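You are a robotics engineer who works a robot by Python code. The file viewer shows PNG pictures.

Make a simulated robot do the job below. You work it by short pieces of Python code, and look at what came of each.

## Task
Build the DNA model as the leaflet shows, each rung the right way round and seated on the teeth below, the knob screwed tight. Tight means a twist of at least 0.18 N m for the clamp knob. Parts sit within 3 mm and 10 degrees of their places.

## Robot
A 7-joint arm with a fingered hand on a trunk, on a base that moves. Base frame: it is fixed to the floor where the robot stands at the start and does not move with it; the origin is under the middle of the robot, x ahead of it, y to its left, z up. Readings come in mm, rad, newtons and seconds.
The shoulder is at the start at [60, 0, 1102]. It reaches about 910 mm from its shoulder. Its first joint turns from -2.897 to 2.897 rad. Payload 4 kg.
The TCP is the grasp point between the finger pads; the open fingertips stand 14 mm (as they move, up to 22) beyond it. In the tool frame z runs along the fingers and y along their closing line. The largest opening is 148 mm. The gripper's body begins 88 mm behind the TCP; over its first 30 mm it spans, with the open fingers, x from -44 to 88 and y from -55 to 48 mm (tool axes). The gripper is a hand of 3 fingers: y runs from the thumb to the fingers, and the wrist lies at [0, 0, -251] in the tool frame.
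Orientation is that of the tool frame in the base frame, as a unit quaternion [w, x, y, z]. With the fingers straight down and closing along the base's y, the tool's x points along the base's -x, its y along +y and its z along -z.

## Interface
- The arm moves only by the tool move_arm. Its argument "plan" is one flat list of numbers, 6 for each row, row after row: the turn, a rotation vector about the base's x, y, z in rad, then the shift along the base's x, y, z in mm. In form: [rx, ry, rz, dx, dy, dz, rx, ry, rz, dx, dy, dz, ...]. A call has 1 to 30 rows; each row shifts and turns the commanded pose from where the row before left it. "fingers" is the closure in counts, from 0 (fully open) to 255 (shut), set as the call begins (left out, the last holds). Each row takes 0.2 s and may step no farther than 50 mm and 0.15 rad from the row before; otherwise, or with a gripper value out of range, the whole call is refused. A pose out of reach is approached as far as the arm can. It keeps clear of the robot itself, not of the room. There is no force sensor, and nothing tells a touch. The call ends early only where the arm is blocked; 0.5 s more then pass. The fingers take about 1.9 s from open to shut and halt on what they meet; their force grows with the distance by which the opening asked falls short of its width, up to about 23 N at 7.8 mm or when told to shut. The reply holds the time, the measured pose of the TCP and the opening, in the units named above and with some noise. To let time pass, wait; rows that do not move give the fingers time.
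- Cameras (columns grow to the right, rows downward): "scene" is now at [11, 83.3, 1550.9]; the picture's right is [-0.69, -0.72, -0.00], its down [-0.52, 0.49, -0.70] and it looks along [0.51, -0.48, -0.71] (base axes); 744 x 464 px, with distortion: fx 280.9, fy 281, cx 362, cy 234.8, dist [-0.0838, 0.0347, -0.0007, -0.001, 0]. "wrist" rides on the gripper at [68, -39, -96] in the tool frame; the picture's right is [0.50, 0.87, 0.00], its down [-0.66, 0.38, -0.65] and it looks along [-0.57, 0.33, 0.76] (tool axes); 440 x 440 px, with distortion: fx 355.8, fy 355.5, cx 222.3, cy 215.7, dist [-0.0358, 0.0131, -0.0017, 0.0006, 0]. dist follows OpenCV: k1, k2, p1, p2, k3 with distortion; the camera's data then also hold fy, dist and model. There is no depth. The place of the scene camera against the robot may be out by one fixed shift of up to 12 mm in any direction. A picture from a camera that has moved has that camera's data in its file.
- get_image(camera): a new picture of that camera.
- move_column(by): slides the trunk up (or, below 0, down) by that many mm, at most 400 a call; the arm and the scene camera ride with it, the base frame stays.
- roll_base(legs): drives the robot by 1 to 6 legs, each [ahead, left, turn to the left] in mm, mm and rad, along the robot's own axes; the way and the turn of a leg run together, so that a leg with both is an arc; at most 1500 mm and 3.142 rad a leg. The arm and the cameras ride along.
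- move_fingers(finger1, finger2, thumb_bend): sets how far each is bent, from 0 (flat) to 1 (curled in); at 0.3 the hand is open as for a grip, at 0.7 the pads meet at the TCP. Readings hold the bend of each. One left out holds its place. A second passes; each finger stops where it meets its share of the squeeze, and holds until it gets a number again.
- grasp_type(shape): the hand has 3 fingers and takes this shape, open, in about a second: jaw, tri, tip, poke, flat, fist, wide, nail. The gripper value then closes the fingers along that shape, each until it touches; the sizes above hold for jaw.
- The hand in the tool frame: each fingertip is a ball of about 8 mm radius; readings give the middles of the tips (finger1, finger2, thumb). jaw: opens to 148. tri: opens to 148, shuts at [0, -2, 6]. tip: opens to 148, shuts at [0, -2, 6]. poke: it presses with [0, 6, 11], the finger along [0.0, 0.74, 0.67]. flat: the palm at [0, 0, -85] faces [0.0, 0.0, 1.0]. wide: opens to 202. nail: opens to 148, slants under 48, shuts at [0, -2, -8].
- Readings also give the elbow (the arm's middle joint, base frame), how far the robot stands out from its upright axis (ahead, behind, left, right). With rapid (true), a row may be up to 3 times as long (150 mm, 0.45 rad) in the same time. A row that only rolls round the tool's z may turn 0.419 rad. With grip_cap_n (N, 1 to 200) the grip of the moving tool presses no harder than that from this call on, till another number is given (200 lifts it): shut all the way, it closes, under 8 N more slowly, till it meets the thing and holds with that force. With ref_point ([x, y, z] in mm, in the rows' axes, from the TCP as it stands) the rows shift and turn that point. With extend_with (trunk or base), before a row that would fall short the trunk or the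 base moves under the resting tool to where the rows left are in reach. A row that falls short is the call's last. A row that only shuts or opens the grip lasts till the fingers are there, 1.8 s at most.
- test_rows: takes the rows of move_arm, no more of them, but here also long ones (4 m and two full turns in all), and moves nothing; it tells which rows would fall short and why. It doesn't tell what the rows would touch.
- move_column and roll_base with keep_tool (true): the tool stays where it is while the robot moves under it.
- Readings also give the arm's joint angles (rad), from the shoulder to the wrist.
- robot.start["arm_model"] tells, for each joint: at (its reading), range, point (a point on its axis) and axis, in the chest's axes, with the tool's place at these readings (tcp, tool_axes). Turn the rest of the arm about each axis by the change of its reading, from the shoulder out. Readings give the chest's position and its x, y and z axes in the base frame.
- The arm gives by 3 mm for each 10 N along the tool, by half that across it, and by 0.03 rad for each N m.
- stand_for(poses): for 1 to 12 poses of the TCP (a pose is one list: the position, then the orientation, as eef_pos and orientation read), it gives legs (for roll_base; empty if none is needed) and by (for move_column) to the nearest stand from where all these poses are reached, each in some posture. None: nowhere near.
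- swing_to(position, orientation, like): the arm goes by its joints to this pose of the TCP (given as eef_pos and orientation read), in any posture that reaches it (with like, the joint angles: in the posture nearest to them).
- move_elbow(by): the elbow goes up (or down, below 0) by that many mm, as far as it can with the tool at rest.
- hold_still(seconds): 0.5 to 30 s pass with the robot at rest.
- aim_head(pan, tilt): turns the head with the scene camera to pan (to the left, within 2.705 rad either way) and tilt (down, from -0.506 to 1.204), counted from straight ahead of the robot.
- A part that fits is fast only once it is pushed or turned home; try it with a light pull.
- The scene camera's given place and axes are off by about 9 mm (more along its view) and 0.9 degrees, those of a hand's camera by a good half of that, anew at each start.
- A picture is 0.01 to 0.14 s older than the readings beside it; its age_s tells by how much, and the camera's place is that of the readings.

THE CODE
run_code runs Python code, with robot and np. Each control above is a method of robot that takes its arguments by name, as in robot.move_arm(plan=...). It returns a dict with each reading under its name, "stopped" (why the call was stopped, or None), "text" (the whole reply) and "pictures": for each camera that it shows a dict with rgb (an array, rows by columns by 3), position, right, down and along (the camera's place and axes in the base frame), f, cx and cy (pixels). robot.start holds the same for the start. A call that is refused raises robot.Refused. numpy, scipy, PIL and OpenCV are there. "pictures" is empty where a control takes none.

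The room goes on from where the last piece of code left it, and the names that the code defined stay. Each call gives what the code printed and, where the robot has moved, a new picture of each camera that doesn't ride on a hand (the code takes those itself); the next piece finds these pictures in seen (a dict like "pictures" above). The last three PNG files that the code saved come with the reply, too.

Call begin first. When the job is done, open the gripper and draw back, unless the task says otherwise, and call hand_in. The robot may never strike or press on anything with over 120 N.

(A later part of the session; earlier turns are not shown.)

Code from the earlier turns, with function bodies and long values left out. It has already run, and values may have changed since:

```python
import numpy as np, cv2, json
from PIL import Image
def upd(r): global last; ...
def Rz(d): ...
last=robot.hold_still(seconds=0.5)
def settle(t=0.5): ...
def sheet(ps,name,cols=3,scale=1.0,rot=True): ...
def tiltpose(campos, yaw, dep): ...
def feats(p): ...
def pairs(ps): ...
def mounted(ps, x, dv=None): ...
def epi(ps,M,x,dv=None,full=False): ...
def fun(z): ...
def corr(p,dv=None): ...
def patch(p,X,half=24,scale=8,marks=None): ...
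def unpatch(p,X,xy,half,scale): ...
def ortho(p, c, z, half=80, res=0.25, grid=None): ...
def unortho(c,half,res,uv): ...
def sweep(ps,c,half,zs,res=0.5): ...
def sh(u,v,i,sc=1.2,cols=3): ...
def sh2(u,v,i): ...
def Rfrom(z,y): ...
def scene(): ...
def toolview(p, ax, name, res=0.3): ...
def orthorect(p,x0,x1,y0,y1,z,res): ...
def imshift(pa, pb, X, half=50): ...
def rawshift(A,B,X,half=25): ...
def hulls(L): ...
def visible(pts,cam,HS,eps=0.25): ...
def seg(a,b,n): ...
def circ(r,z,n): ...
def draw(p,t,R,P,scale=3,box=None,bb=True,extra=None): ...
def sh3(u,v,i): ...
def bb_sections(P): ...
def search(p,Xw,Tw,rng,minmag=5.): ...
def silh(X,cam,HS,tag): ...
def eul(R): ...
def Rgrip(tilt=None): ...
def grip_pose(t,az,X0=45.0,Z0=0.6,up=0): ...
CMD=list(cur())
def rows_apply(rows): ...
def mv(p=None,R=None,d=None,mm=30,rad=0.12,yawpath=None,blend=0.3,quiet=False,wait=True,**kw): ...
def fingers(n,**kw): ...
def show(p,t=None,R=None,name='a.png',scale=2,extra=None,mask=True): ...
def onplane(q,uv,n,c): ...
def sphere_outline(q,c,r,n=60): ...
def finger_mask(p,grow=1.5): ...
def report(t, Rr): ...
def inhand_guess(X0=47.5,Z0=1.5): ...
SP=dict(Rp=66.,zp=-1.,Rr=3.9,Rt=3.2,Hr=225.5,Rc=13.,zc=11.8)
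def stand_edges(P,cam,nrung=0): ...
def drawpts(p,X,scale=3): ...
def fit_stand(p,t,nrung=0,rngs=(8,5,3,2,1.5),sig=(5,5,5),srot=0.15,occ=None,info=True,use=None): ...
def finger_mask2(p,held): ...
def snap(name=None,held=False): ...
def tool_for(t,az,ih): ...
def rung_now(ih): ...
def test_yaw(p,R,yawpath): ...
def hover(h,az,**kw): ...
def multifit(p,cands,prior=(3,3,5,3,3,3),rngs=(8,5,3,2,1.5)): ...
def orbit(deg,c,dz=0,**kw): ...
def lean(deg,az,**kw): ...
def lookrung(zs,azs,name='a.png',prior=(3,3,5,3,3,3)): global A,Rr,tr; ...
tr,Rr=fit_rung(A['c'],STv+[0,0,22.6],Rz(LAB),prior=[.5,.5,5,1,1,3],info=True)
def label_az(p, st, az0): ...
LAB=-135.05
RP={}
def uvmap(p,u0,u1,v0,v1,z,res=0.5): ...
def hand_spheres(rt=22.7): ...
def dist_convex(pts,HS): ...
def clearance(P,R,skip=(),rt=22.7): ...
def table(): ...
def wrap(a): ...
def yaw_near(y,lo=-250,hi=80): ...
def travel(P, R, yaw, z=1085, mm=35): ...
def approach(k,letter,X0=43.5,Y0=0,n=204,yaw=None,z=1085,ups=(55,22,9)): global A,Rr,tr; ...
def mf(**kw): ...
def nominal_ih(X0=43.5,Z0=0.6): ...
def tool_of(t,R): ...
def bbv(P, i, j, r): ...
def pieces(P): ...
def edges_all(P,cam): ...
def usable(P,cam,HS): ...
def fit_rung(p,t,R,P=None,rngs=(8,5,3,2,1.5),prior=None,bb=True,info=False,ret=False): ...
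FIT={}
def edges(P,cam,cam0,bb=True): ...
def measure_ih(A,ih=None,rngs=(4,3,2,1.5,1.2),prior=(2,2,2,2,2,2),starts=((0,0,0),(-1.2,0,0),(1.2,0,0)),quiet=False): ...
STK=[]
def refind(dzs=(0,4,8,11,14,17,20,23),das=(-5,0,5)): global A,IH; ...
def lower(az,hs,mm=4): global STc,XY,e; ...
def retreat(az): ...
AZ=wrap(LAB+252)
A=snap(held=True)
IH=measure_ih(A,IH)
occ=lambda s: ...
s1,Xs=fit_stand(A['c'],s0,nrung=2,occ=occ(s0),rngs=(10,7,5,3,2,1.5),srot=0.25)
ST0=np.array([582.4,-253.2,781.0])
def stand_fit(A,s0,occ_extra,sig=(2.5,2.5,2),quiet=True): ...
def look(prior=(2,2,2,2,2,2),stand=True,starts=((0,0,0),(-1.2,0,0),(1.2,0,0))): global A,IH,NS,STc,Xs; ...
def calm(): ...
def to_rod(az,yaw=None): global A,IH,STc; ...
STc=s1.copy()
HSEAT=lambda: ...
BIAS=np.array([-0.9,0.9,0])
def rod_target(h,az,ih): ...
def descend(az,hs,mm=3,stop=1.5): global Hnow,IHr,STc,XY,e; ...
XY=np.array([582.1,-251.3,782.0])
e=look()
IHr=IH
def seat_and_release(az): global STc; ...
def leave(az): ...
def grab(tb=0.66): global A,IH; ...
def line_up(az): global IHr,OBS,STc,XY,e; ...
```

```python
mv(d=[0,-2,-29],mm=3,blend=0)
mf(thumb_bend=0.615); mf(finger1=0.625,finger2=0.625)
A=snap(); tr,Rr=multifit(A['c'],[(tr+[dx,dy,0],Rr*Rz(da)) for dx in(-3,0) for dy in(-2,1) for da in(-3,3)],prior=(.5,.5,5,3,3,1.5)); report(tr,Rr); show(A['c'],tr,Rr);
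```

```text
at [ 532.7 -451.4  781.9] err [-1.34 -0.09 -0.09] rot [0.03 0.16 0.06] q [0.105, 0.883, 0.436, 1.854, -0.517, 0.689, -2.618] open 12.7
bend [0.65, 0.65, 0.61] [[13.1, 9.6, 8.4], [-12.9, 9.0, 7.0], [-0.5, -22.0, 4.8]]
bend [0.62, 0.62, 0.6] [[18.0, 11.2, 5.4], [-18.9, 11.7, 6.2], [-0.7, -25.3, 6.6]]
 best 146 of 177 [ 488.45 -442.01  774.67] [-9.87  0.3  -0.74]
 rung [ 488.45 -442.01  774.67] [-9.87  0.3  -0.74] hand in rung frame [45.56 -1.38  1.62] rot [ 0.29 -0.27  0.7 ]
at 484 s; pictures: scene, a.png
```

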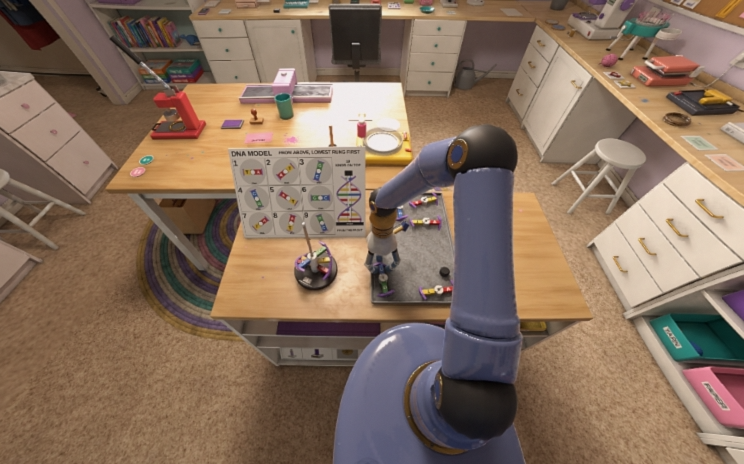

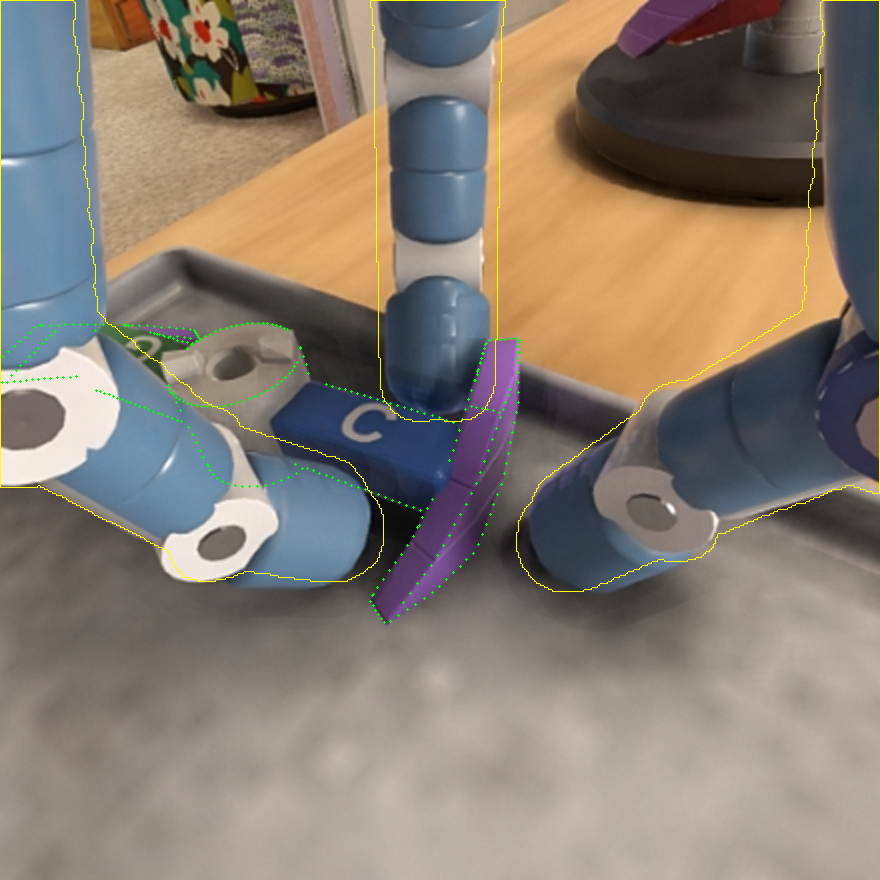

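```python
def grab(n=241,cap=7.5):
    global IH,A
    IH=tool_of(tr,Rr)
    fingers(n,grip_cap_n=cap); settle()
    t,R=IH; h=R.inv().apply(np.array([0,0,6])-t); A=snap(held=True)
    IH=measure_ih(A,nominal_ih(46,h[2]),starts=((0,0,0),(-1.5,0,0),(1.5,0,0),(0,-1.5,0),(0,1.5,0))); i1=show(A['tool'],*IH,None)
    mv(d=[0,0,30],mm=6,quiet=True); A=snap(held=True); IH=measure_ih(A,IH)
    sheet([i1,show(A['tool'],*IH,None)],'b.png',2,0.7,rot=False)
P,R=grip_pose(tr,eul(Rr)[0],X0=44.5,Z0=0.5); mv(P+Rr.apply([0,-0.5,0]),R,mm=2,blend=0)
A=snap(); tr,Rr=fit_rung(A['c'],tr,Rr,prior=(.5,.5,5,3,3,1.5),rngs=(5,3,2,1.5),info=True); report(tr,Rr)
grab()
```

```text
at [ 531.7 -451.5  782.6] err [-1.43 -1.21  1.5 ] rot [ 0.   -0.2  -0.22] q [0.103, 0.876, 0.433, 1.864, -0.517, 0.675, -2.606] open 25.4
 fit n 183 med 0.27 inl 0.8 rung [ 488.26 -441.8   773.9 ] [-9.62  0.47 -0.66] hand in rung frame [44.71 -0.89  1.63] rot [-0.25 -0.47  0.66]
fingers 241 15.1 [[12.6, 6.0, 6.0], [-13.0, 7.1, 6.3], [-0.3, -15.9, 4.8]]
 ih 153 / 174 axis in rung [45.   -2.1   0.16] rot [-1.02 -0.36  0.23] hub [-1.29 44.49 12.93] open 15.1
 ih 145 / 169 axis in rung [44.92 -1.94  0.01] rot [-1.1  -0.25  0.16] hub [-1.08 44.42 12.86] open 15.1
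at 490 s; pictures: scene, b.png
```

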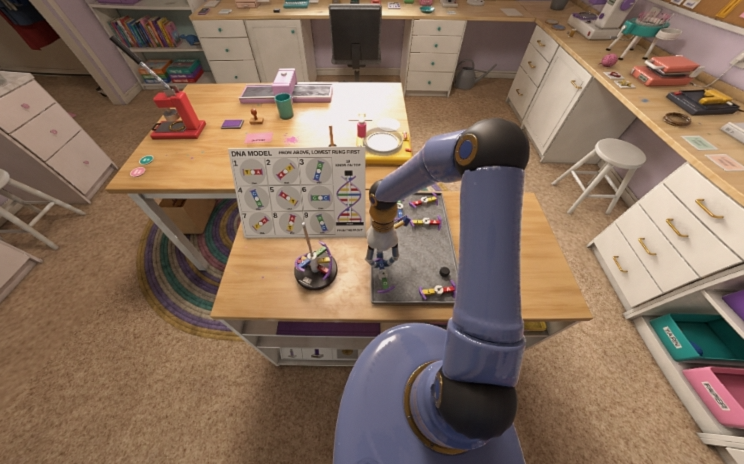

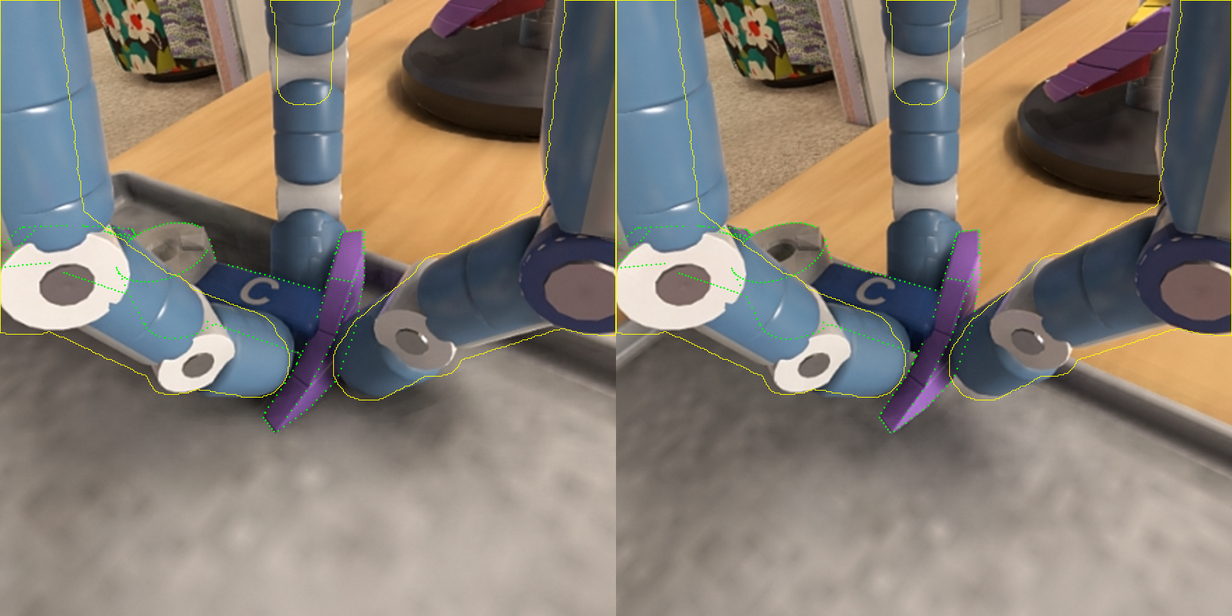

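```python
AZ=wrap(LAB+108); to_rod(AZ)
if np.hypot(*e[:2])<1.2 and NS>50:
    ok=descend(AZ,[-3,-8,-14,-28,-45])
```

```text
at [ 621.7 -275.5 1095.4] err [-0.62  0.3  -0.54] rot [ 0.26 -0.26  0.13] q [-0.204, 0.675, 0.632, 1.115, -0.253, 1.541, -2.189] open 16.3
 ih 145 / 172 axis in rung [45.65 -1.9  -0.66] rot [-1.04 -0.43 -0.43] hub [-1.07 45.26 12.15] open 16.3
 ih 145 / 173 axis in rung [45.68 -1.94 -0.61] rot [-1.   -0.48 -0.35] hub [-1.13 45.29 12.17] open 16.3
   >> stand 141 [ 584.59 -252.    781.5 ] hub bottom - rod top [-2.56  0.07 61.48] rot [-27.09   0.05  -0.08]
 ih 149 / 173 axis in rung [46.01 -2.12 -0.69] rot [-0.28 -0.04 -0.12] hub [-1.89 45.56 12.48] open 16.3
   >> stand 107 [ 582.52 -253.71  780.54] hub bottom - rod top [ 1.84  3.67 25.69] rot [-27.78  -0.44  -0.23]
 ih 142 / 163 axis in rung [46.23 -2.11 -0.58] rot [-1.36  0.12 -0.47] hub [-1.01 45.78 12.75] open 16.3
   >> stand 89 [ 584.01 -253.8   779.89] hub bottom - rod top [-1.93  1.1   6.65] rot [-25.97  -0.16   0.35]
 ih 141 / 158 axis in rung [46.23 -2.1  -0.6 ] rot [-1.38  0.11 -0.47] hub [-0.98 45.78 12.73] open 16.3
   >> stand 94 [ 583.06 -252.75  780.15] hub bottom - rod top [0.44 0.46 6.14] rot [-27.03   0.01   0.  ]
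mean stand [ 583.3  -252.91  780.34] residual [ 0.79 -0.76  6.14]
h -3 ih 139 / 160 axis in rung [46.26 -2.09 -1.  ] rot [-1.03  1.96 -0.62] hub [-1.26 45.64 13.8 ] open 17.2
   >> stand 86 [ 583.56 -251.76  780.4 ] hub bottom - rod top [-0.19  0.17 -4.14] rot [-27.4   -1.85   0.11]
   shift in hand [ 0.1   0.25 -1.08] turn [ 0.11 -1.85 -0.35]
h -8 ih 141 / 161 axis in rung [46.22 -2.19 -0.79] rot [-0.97  1.91 -0.33] hub [-1.42 45.57 13.97] open 17.3
   >> stand 87 [ 583.33 -251.76  780.76] hub bottom - rod top [ 0.2   0.59 -9.66] rot [-27.46  -1.8   -0.18]
   shift in hand [ 0.21  0.37 -1.26] turn [-0.18 -1.8  -0.41]
h -14 ih 137 / 162 axis in rung [46.3  -2.28 -0.65] rot [-0.97  1.93 -0.45] hub [-1.5  45.62 14.14] open 17.3
   >> stand 84 [ 583.16 -251.99  780.63] hub bottom - rod top [  0.34   1.19 -15.57] rot [-27.46  -1.82  -0.06]
   shift in hand [ 0.18  0.48 -1.42] turn [-0.06 -1.82 -0.41]
h -28 ih 130 / 155 axis in rung [46.02 -2.1  -0.84] rot [-2.28 -0.05  1.15] hub [-0.28 45.64 12.34] open 16.1
   >> stand 106 [ 583.34 -252.48  779.68] hub bottom - rod top [ -0.72   0.51 -26.79] rot [-26.16   0.23  -1.61]
   shift in hand [-0.16 -0.71  0.37] turn [-1.62  0.22  0.9 ]
h -45 ih 111 / 143 axis in rung [45.94 -2.08 -1.11] rot [-2.13 -0.39  2.46] hub [-0.42 45.63 11.8 ] open 16.2
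   >> stand 120 [ 583.33 -251.96  780.17] hub bottom - rod top [ -0.72  -0.19 -44.  ] rot [-26.32   0.61  -2.91]
   shift in hand [-0.01 -0.62  0.89] turn [-2.92  0.59  0.75]
at 510 s; pictures: scene, c.png, a.png
```

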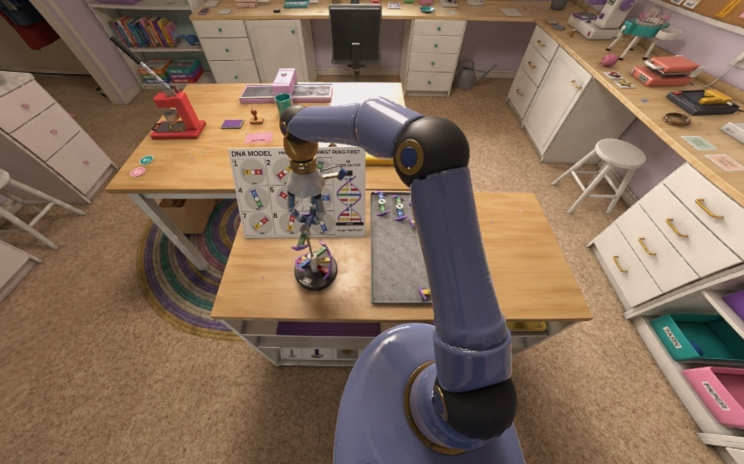

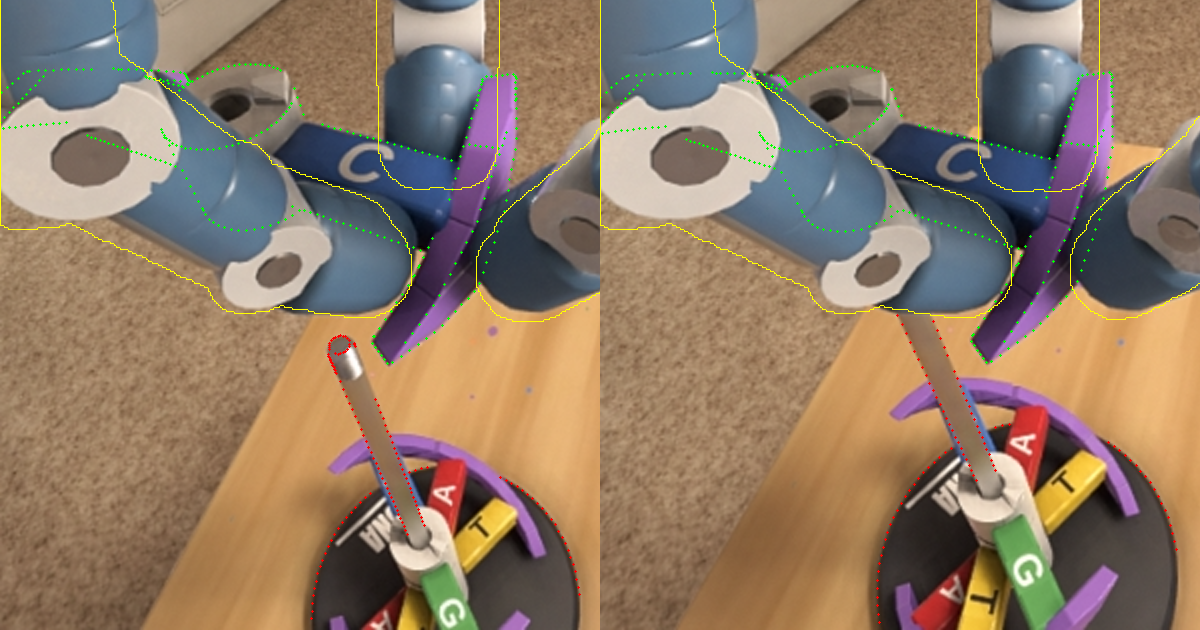

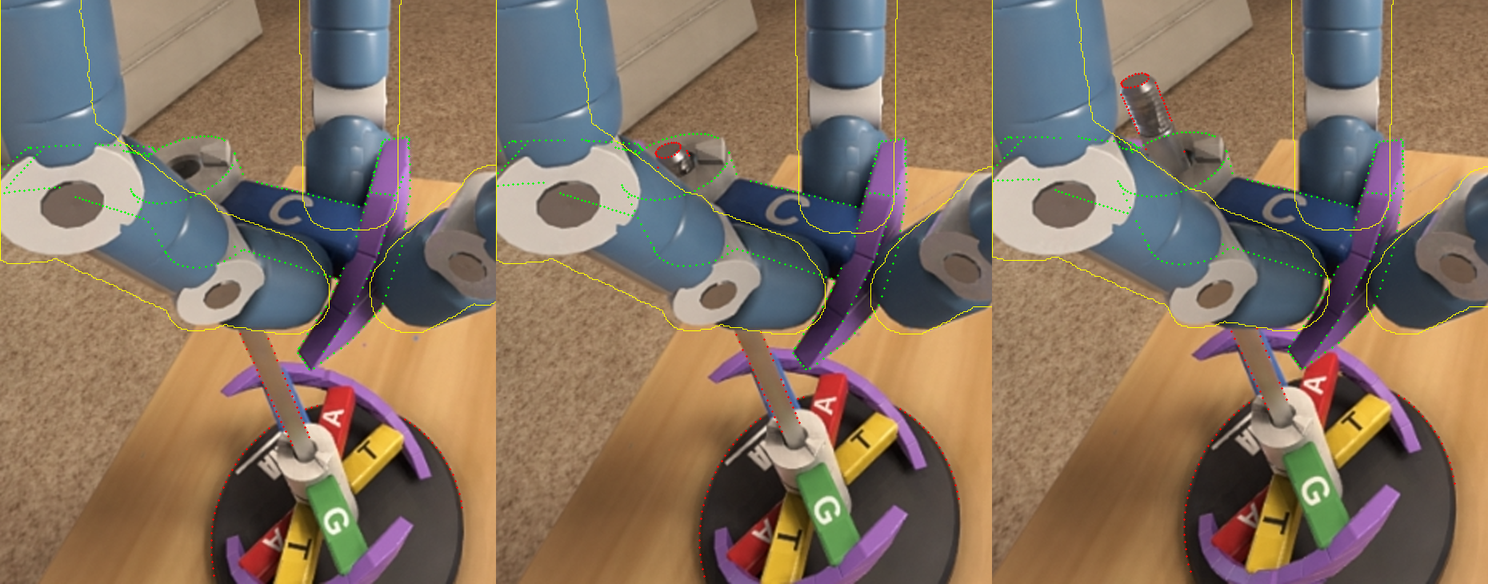

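```python
OFF=[0.]
def rod_target(h,az,ih):
    P,R=tool_for(np.r_[XY[:2],XY[2]+SP['Hr']+11+h],az,ih); b=R.apply(BIAS+[OFF[0],0,0]); b[2]=0; return P+b,R
def descend(az,hs,mm=3,stop=1.8):
    global e,STc,XY,IHr,Hnow
    ims=[]; ok=True
    for h in hs:
        mv(*rod_target(h,az,IHr),mm=mm,blend=0,quiet=True); Hnow=h
        print('h',round(h),end=''); e=look(stand=True)
        dsh=CMD[1].apply(IH[0]-IHr[0]); drot=np.degrees((IHr[1].inv()*IH[1]).as_rotvec())
        ims.append(show(A['c'],*rung_now(IH),name=None,extra=Xs)[150:,:620])
        XY=XY*0.7+0.3*STc
        if FIT['good']>=95: OFF[0]=float(np.clip(OFF[0]+0.4*(IH[0]-IHr[0])[0],-1,1))
        print('   shift in hand',dsh,'turn',drot,'off',round(OFF[0],2))
        if dsh[2]>stop or FIT['good']<90: print('!! stop'); ok=False; break
    sheet(ims[-3:],'a.png',3,0.8,rot=False); return ok
OFF[0]=0.5
ok=descend(AZ,[-60,-76,-92,-108,-124,HSEAT()+8])
```

```text
h -60 ih 106 / 138 axis in rung [46.02 -2.06 -1.26] rot [-2.1  -0.6   2.99] hub [-0.46 45.75 11.51] open 16.1
   >> stand 99 [ 583.74 -251.83  780.9 ] hub bottom - rod top [ -1.5   -0.67 -59.44] rot [-26.37   0.83  -3.44]
   shift in hand [-0.05 -0.56  1.2 ] turn [-3.45  0.81  0.7 ] off 0.71
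h -76 ih 113 / 138 axis in rung [46.37 -2.22 -0.81] rot [-2.08 -0.3   2.5 ] hub [-0.58 46.01 12.24] open 16.0
   >> stand 86 [ 583.51 -251.38  779.7 ] hub bottom - rod top [ -1.42  -0.87 -74.73] rot [-26.36   0.52  -2.96]
   shift in hand [-0.32 -0.28  0.52] turn [-2.96  0.5   0.7 ] off 0.87
h -92 ih 122 / 148 axis in rung [46.17 -2.05 -0.6 ] rot [-2.3  -0.66  1.35] hub [-0.23 45.81 12.12] open 15.6
   >> stand 65 [ 583.63 -252.08  779.57] hub bottom - rod top [ -1.53  -0.27 -90.74] rot [-26.16   0.84  -1.79]
   shift in hand [-0.3  -0.69  0.61] turn [-1.8   0.83  0.91] off 1.0
h -108 ih 124 / 148 axis in rung [46.47 -2.26 -0.34] rot [-2.38 -0.65  0.51] hub [-0.33 46.08 12.43] open 15.6
   >> stand 65 [ 583.47 -252.59  779.8 ] hub bottom - rod top [  -1.53    0.44 -107.43] rot [-26.06   0.8   -0.96]
   shift in hand [-0.53 -0.45  0.35] turn [-0.96  0.79  1.  ] off 1.0
h -124 ih 124 / 148 axis in rung [46.57 -2.35 -0.43] rot [-2.23 -0.48  1.03] hub [-0.55 46.18 12.49] open 15.7
   >> stand 62 [ 583.45 -252.41  779.57] hub bottom - rod top [  -1.53    0.2  -123.31] rot [-26.21   0.65  -1.48]
   shift in hand [-0.52 -0.21  0.3 ] turn [-1.49  0.64  0.85] off 1.0
h -141 ih 108 / 151 axis in rung [46.31 -2.2  -0.59] rot [-2.1  -0.69  0.93] hub [-0.52 45.95 12.12] open 15.7
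   >> stand 53 [ 583.03 -251.97  779.05] hub bottom - rod top [  -0.92   -0.44 -139.45] rot [-26.35   0.85  -1.38]
   shift in hand [-0.28 -0.36  0.63] turn [-1.38  0.84  0.71] off 1.0
at 523 s; pictures: scene, a.png
```

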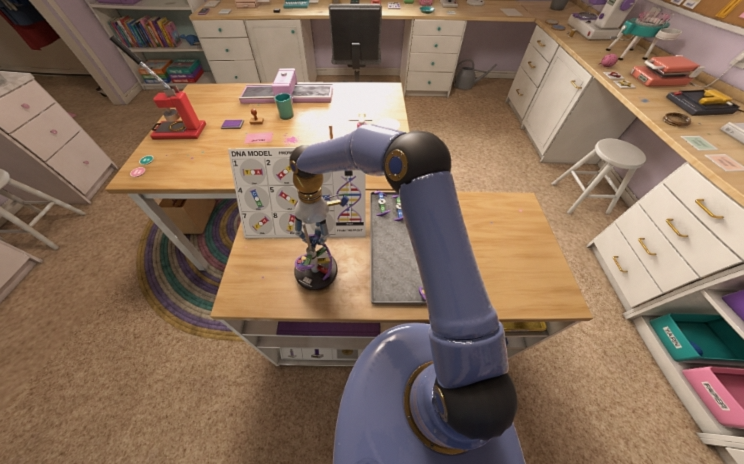

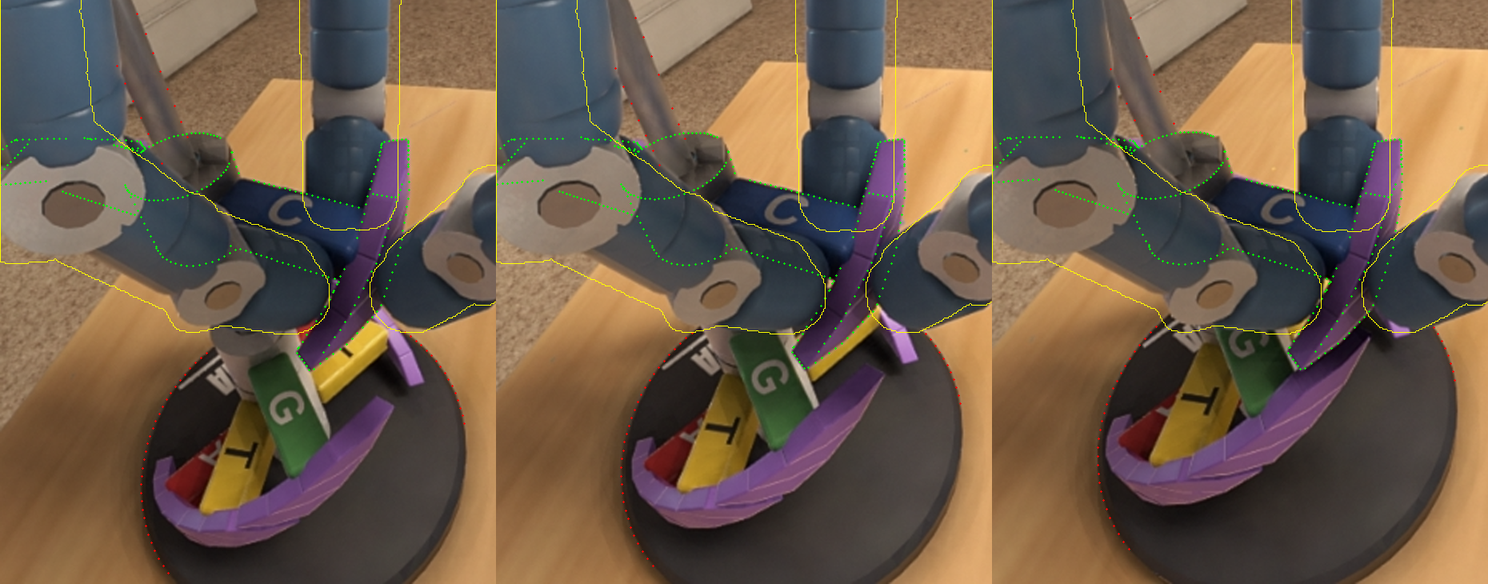

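```python
def seat_and_release(az,extra=1.0):
    global STc
    descend(az,[HSEAT()-extra],mm=2,stop=9)
    i1=show(A['c'],*rung_now(IH),name=None); z=rung_now(IH)[0][2]
    fingers(203)
    i2=lookrung((z-1.5,z+1),(az-2,az+2),name=None)
    NS,s,X=stand_fit(A,STc,[(tr,Rr)])
    print('height over plate',tr[2]-s[2],tr[2]-XY[2],'expected',STK[-1][0]+21.7,'yaw err',wrap(eul(Rr)[0]-az))
    sheet([i1,i2],'a.png',2,0.8,rot=False)
seat_and_release(AZ,1.5)
```

```text
h -150 ih 107 / 147 axis in rung [46.35 -2.57 -0.44] rot [-2.91 -1.83  1.64] hub [-0.27 46.12 11.36] open 16.1
   >> stand 53 [ 583.23 -252.74  778.78] hub bottom - rod top [  -1.67    0.2  -148.13] rot [-25.59   2.04  -2.01]
   shift in hand [-0.43 -0.56  1.4 ] turn [-2.04  2.01  1.49] off 1.0
fingers 203 31.1 [[18.9, 11.6, 6.5], [-19.2, 12.7, 6.7], [0.1, -22.7, 5.3]]
 best 151 of 201 [ 582.7  -252.43  866.81] [-25.57   0.74  -0.77]
 rung [ 582.7  -252.43  866.81] [-25.57   0.74  -0.77] hand in rung frame [45.75 -2.79 -1.04] rot [-2.87 -0.59  0.33]
height over plate 88.0533112247515 87.44842813530181 expected 87.7 yaw err 1.481687882802703
at 526 s; pictures: scene, a.png
```

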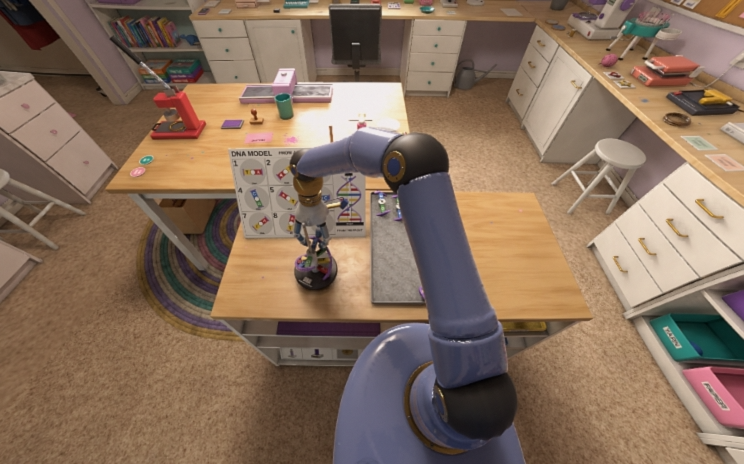

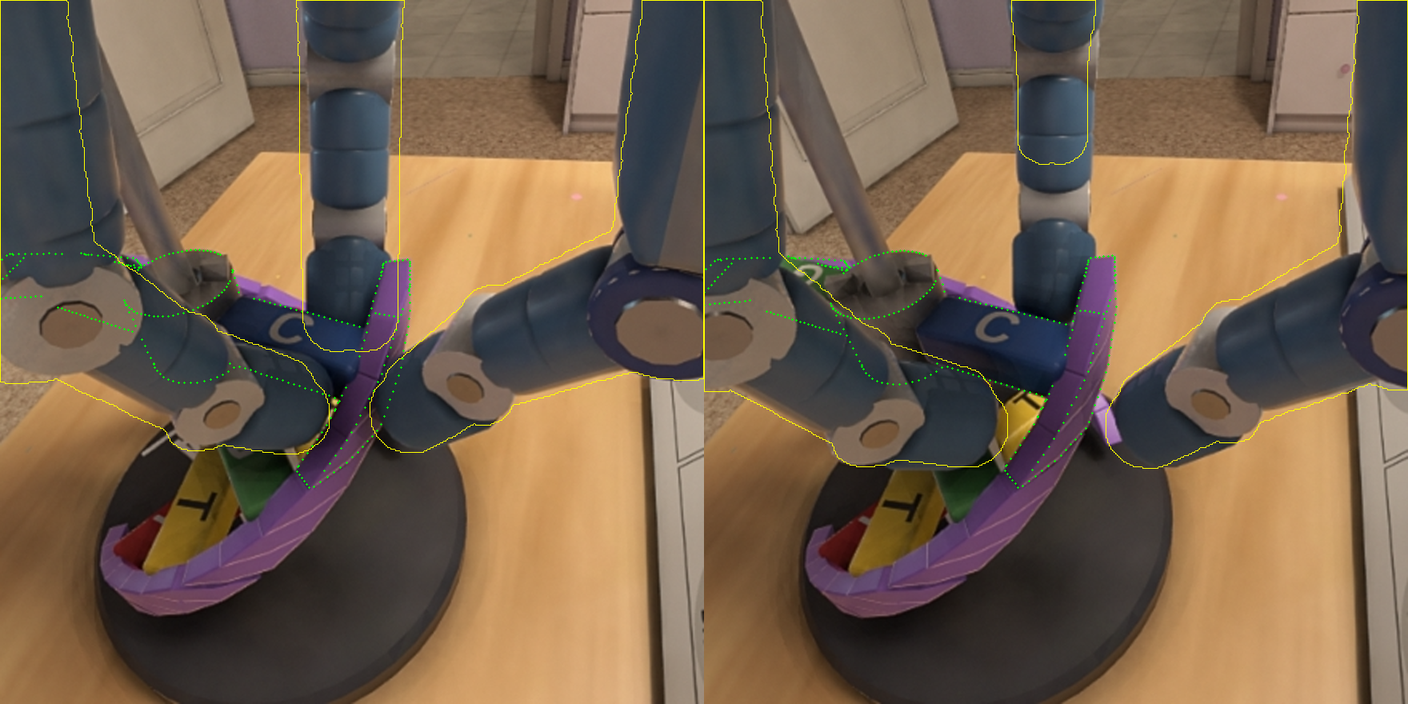

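```python
STK.append((87.9,wrap(eul(Rr)[0]))); del RP['r3']
leave(AZ); OFF[0]=0.3
approach('r1','T',X0=44.5,Y0=-1.0,n=207)
print(last['joint angles'])
```

```text
at [ 635.8 -278.8 1085.7] err [ 0.11 -0.58  0.7 ] rot [-0.28  0.13 -0.15] q [-0.225, 0.742, 0.632, 1.037, -0.29, 1.578, -2.231] open 31.2
fingers 207 29.8 [[19.3, 11.5, 4.6], [-18.6, 9.5, 5.6], [-0.1, -22.2, 6.4]]
at [ 411.5 -545.3 1086.1] err [-0.29 -0.38  1.1 ] rot [0.26 0.12 0.09] q [0.22, -0.12, 0.244, 2.135, -0.138, 1.115, 1.532] open 29.8
at [ 413.1 -545.9  838.7] err [ 1.31 -0.98  1.77] rot [-0.   -0.2   0.11] q [0.007, 0.456, 0.058, 2.412, -0.62, 0.314, 2.091] open 29.8
 fit n 155 med 0.14 inl 0.94 rung [ 399.59 -587.53  773.91] [80.03  0.14  0.32] hand in rung frame [42.78 -4.76 57.75] rot [ 0.01 -0.15 -0.38]
 fit n 174 med 0.17 inl 0.91 rung [ 401.37 -588.6   773.88] [79.97  0.13  0.08] hand in rung frame [45.2   1.01 22.83] rot [ 0.06 -0.13 -0.08]
 fit n 204 med 0.22 inl 0.88 rung [ 400.74 -589.14  774.5 ] [79.9   0.08 -0.04] hand in rung frame [45.43 -0.7   9.15] rot [ 0.07 -0.08  0.04]
 fit n 191 med 0.19 inl 0.88 rung [ 401.26 -588.29  773.76] [79.84  0.04 -0.12] hand in rung frame [43.94 -0.5   1.23] rot [ 0.06 -0.04  0.12]
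[-0.182, 0.651, -0.14, 2.4, -0.695, 0.112, 2.215]
at 549 s; pictures: scene, a.png
```

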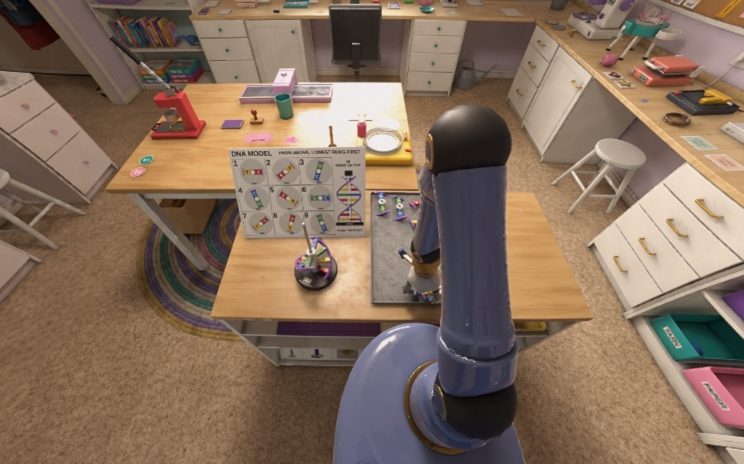

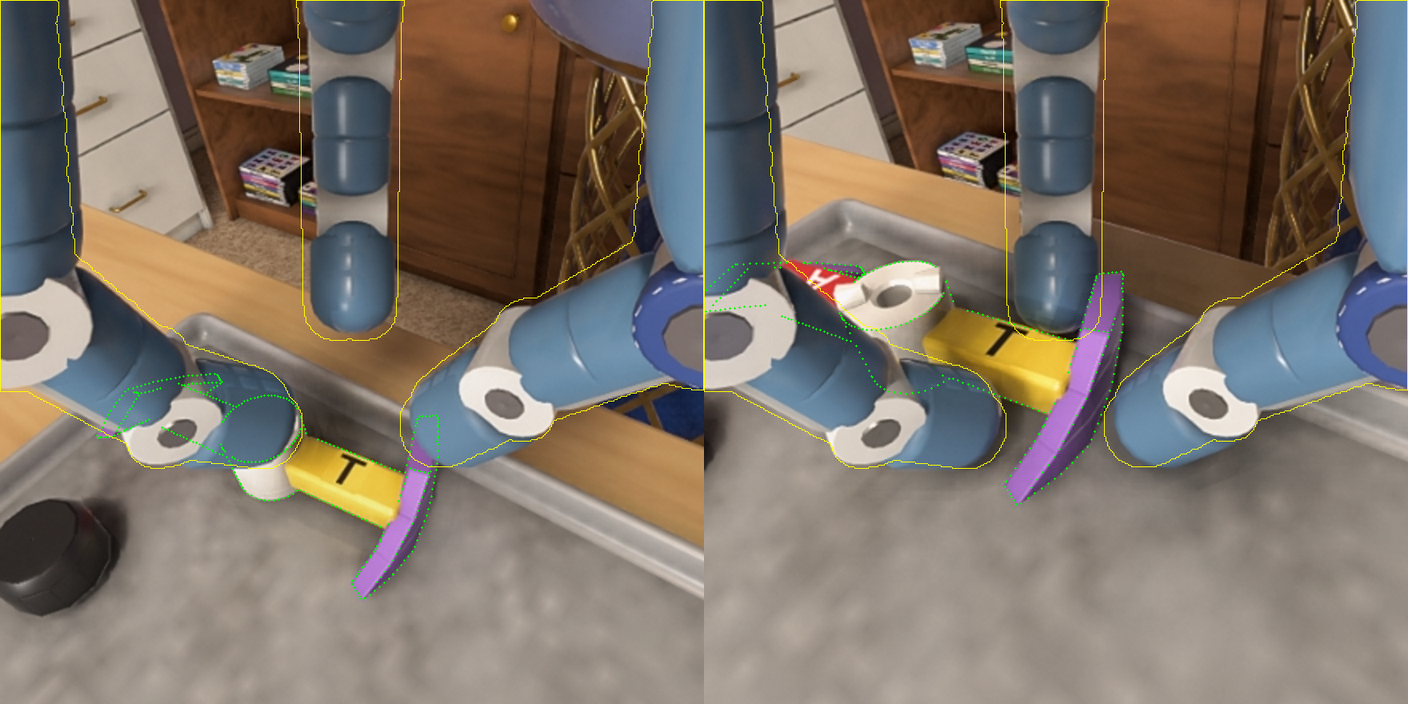

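```python
grab(); assert FIT['good']>90
AZ=wrap(LAB+324); to_rod(AZ)
if np.hypot(*e[:2])<1.2 and NS>50:
    ok=descend(AZ,[-3,-8,-14,-28,-45])
```

```text
fingers 241 16.5 [[13.6, 6.9, 4.9], [-12.2, 7.0, 5.0], [-0.2, -13.4, 4.8]]
 ih 160 / 183 axis in rung [47.36 -0.05  0.23] rot [ 2.88  0.26 -1.53] hub [-2.44 46.65 13.77] open 16.5
 ih 128 / 172 axis in rung [47.4   0.   -0.14] rot [2.59 0.78 0.76] hub [-2.13 46.69 13.93] open 16.6
at [ 535.4 -260.4 1097.9] err [0.84 0.3  2.13] rot [ 0.18  0.01 -0.01] q [-0.22, 0.185, 0.565, 1.784, -0.182, 1.044, 0.356] open 15.3
 ih 149 / 174 axis in rung [48.85 -0.38  0.5 ] rot [3.1  0.05 0.39] hub [-3.02 48.07 14.18] open 15.3
 ih 160 / 177 axis in rung [49.01 -0.46  0.45] rot [ 2.61 -0.33 -0.58] hub [-2.69 48.31 13.8 ] open 15.7
   >> stand 110 [ 580.3  -253.36  782.04] hub bottom - rod top [ 3.31 -0.05 61.38] rot [-170.55    0.42    0.95]
 ih 155 / 180 axis in rung [48.9  -0.34  0.28] rot [ 2.61 -0.25 -0.52] hub [-2.57 48.23 13.68] open 15.7
   >> stand 81 [ 579.76 -252.24  781.04] hub bottom - rod top [ 1.39 -1.43 26.1 ] rot [-171.06   -0.08   -0.06]
 ih 138 / 169 axis in rung [49.16 -0.33  0.41] rot [1.9  0.62 0.5 ] hub [-1.95 48.36 14.63] open 15.2
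   >> stand 68 [ 580.01 -253.17  780.47] hub bottom - rod top [0.82 1.08 5.91] rot [-170.33   -0.91   -0.99]
 ih 138 / 167 axis in rung [49.19 -0.27  0.42] rot [1.69 0.58 0.34] hub [-1.71 48.41 14.61] open 15.2
   >> stand 69 [ 581.78 -254.04  780.99] hub bottom - rod top [-0.77  0.78  5.86] rot [-170.83    0.05    0.16]
 ih 138 / 166 axis in rung [49.2  -0.24  0.39] rot [1.52 0.57 0.17] hub [-1.54 48.42 14.56] open 15.3
   >> stand 67 [ 581.51 -253.78  781.14] hub bottom - rod top [ 0.58 -0.12  5.97] rot [-170.89    0.01    0.16]
mean stand [ 581.09 -253.55  781.14] residual [-0.46  0.6   5.97]
h -3 ih 130 / 162 axis in rung [49.17 -0.24  0.34] rot [1.41 0.54 0.17] hub [-1.44 48.41 14.49] open 15.3
   >> stand 63 [ 581.32 -254.13  781.54] hub bottom - rod top [ 0.72  0.24 -3.33] rot [-170.94    0.03    0.01]
   shift in hand [-0.04  0.09  0.07] turn [0.01 0.03 0.11] off 0.34
h -8 ih 144 / 169 axis in rung [49.22 -0.21  0.38] rot [2.17 0.41 0.15] hub [-2.08 48.46 14.42] open 15.3
   >> stand 58 [ 581.12 -254.48  781.81] hub bottom - rod top [ 1.15 -0.17 -8.41] rot [-171.7     0.16    0.02]
   shift in hand [ 0.11 -0.53  0.14] turn [ 0.02  0.16 -0.65] off 0.12
h -14 ih 133 / 164 axis in rung [49.16 -0.18  0.35] rot [1.55 0.61 0.08] hub [-1.51 48.39 14.55] open 15.7
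   >> stand 54 [ 579.97 -254.27  781.56] hub bottom - rod top [  2.14  -0.28 -14.13] rot [-171.08   -0.03    0.1 ]
   shift in hand [-0.04  0.02  0.  ] turn [ 0.1  -0.03 -0.03] off 0.13
h -28 ih 143 / 172 axis in rung [49.37 -0.17  0.37] rot [2.5  0.22 0.45] hub [-2.32 48.62 14.29] open 15.7
   >> stand 66 [ 581.2  -254.52  780.9 ] hub bottom - rod top [  0.95  -0.8  -27.13] rot [-172.03    0.34   -0.29]
   shift in hand [ 0.28 -0.74  0.31] turn [-0.29  0.35 -0.98] off -0.18
h -45 ih 127 / 145 axis in rung [49.02 -0.22  0.08] rot [1.03 1.39 0.09] hub [-1.1  48.19 14.92] open 16.9
   >> stand 97 [ 581.26 -254.1   781.43] hub bottom - rod top [  0.32  -0.63 -45.52] rot [-170.56   -0.81    0.1 ]
   shift in hand [-0.25  0.4  -0.39] turn [ 0.1  -0.81  0.49] off -0.0
at 577 s; pictures: scene, b.png, c.png, a.png
```

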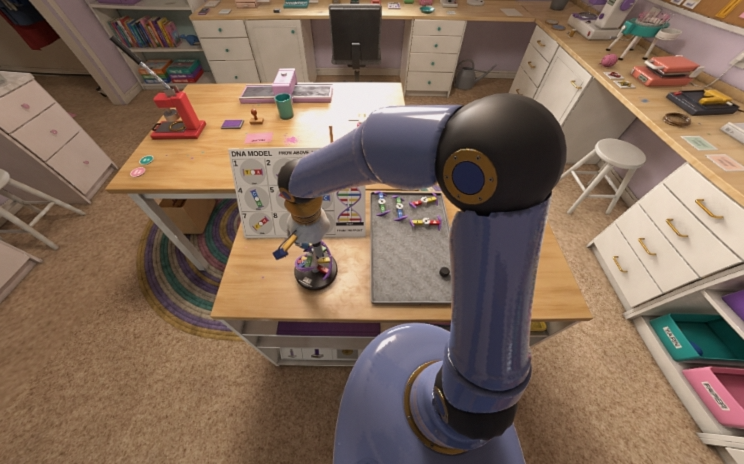

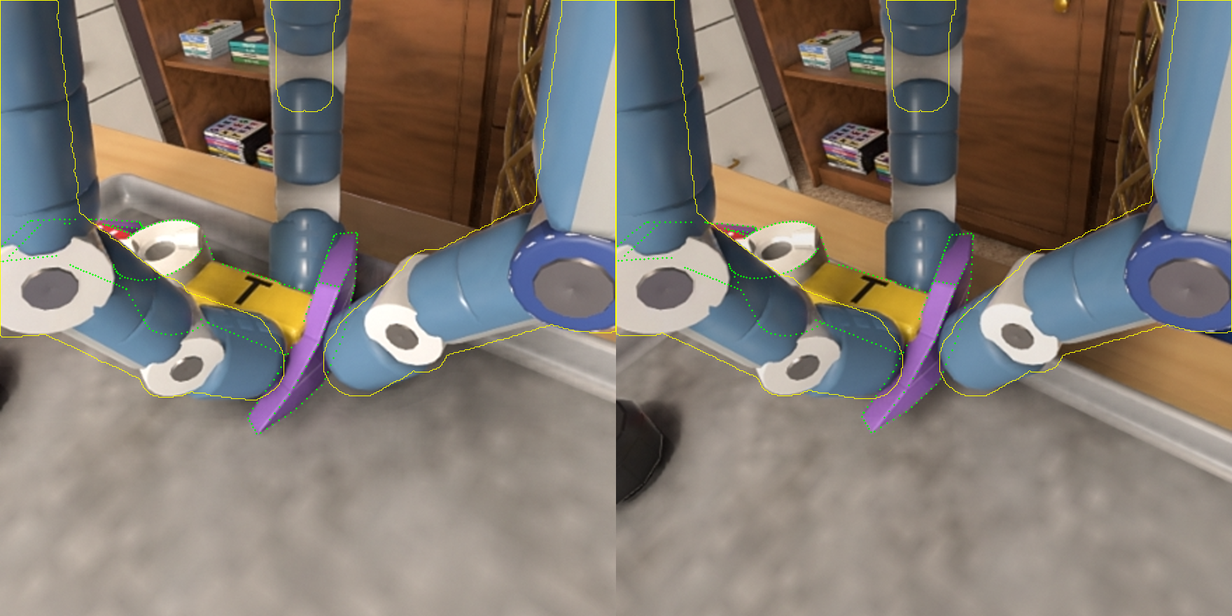

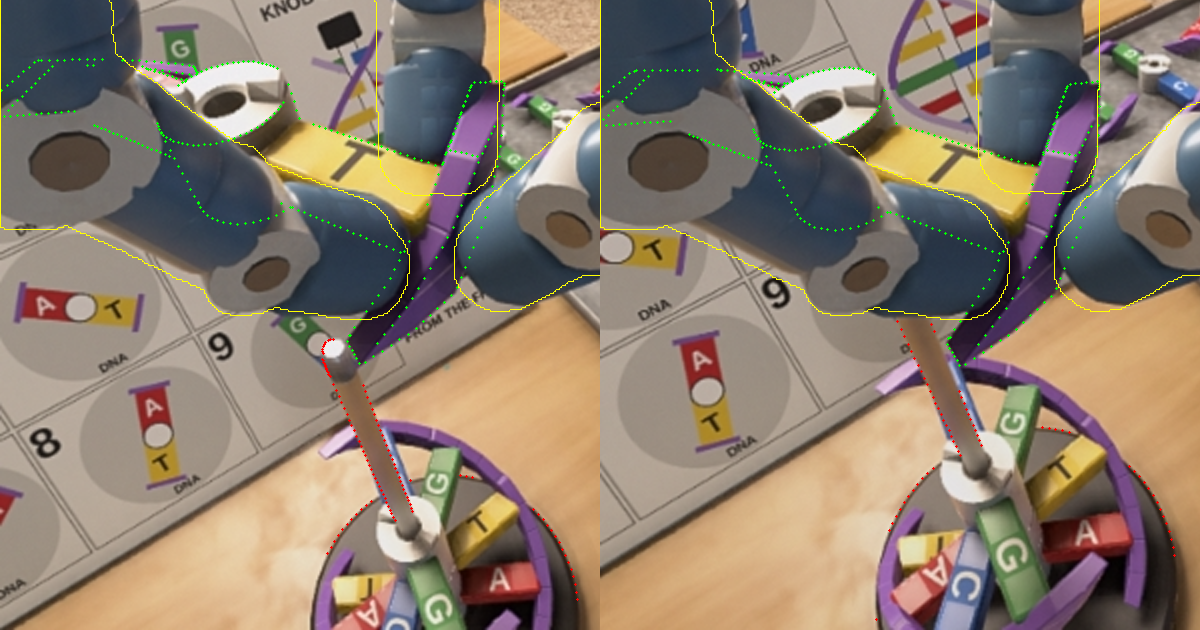

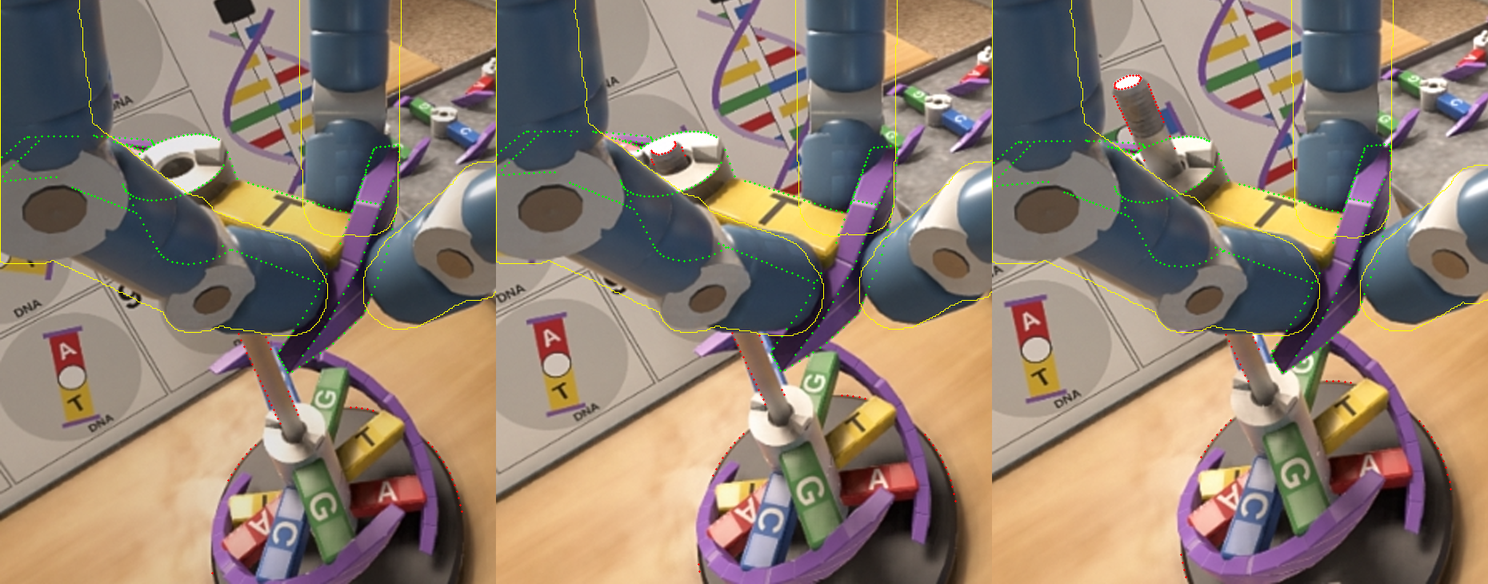

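```python
ok=descend(AZ,[-61,-77,-93,-107,HSEAT()+8])
if ok: seat_and_release(AZ,1.0)
```

```text
h -61 ih 134 / 160 axis in rung [49.64 -0.42  0.24] rot [ 0.99 -1.09 -0.56] hub [-1.26 49.12 13.06] open 16.1
   >> stand 86 [ 581.47 -253.67  780.66] hub bottom - rod top [  1.31  -0.94 -58.72] rot [-170.5     1.68    0.7 ]
   shift in hand [0.38 0.35 1.6 ] turn [0.69 1.68 0.54] off 0.11
h -77 ih 123 / 158 axis in rung [49.46 -0.76  0.49] rot [-0.65 -1.02  0.44] hub [-0.2  48.92 13.36] open 15.9
   >> stand 57 [ 581.01 -252.56  781.27] hub bottom - rod top [  1.48  -0.59 -75.87] rot [-168.88    1.59   -0.25]
   shift in hand [0.04 1.37 1.27] turn [-0.28  1.59  2.17] off 0.64
h -93 ih 123 / 162 axis in rung [49.15 -0.85  0.34] rot [1.05 0.41 0.9 ] hub [-1.74 48.41 14.4 ] open 16.0
   >> stand 52 [ 580.2  -253.75  781.02] hub bottom - rod top [  1.83   0.02 -92.68] rot [-170.58    0.15   -0.73]
   shift in hand [-0.01 -0.2   0.16] turn [-0.73  0.15  0.47] off 0.56
h -107 ih 129 / 164 axis in rung [49.68 -0.72  0.6 ] rot [ 1.7  -0.05  0.97] hub [-2.18 48.94 14.35] open 15.4
   >> stand 52 [ 580.85 -253.36  781.1 ] hub bottom - rod top [   1.59   -0.8  -106.67] rot [-171.23    0.6    -0.81]
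   shift in hand [ 0.58 -0.54  0.3 ] turn [-0.81  0.6  -0.17] off 0.31
h -119 ih 128 / 171 axis in rung [48.91  0.1  -0.06] rot [2.27 0.54 0.05] hub [-1.84 48.21 14.04] open 15.4
   >> stand 52 [ 580.51 -254.57  780.81] hub bottom - rod top [   1.08    0.22 -118.18] rot [-171.8     0.04    0.12]
   shift in hand [-0.24 -0.35  0.48] turn [ 0.12  0.04 -0.75] off 0.19
h -128 ih 130 / 163 axis in rung [48.95  0.27 -0.31] rot [ 1.44  0.73 -0.21] hub [-0.96 48.29 13.97] open 15.9
   >> stand 47 [ 580.62 -253.9   780.28] hub bottom - rod top [   0.78   -0.05 -126.66] rot [-170.97   -0.15    0.39]
   shift in hand [-0.33  0.52  0.56] turn [ 0.39 -0.15  0.08] off 0.42
fingers 203 30.1 [[20.2, 12.6, 5.6], [-20.8, 11.0, 6.1], [0.5, -22.7, 6.0]]
 best 163 of 209 [ 582.21 -253.9   889.97] [-170.89   -0.06   -0.09]
 rung [ 582.21 -253.9   889.97] [-170.89   -0.06   -0.09] hand in rung frame [49.74  0.04 -0.01] rot [1.36 0.63 0.26]
height over plate 109.85469380034078 109.16824002931878 expected 109.60000000000001 yaw err 0.15972727955917776
at 591 s; pictures: scene, a.png
```

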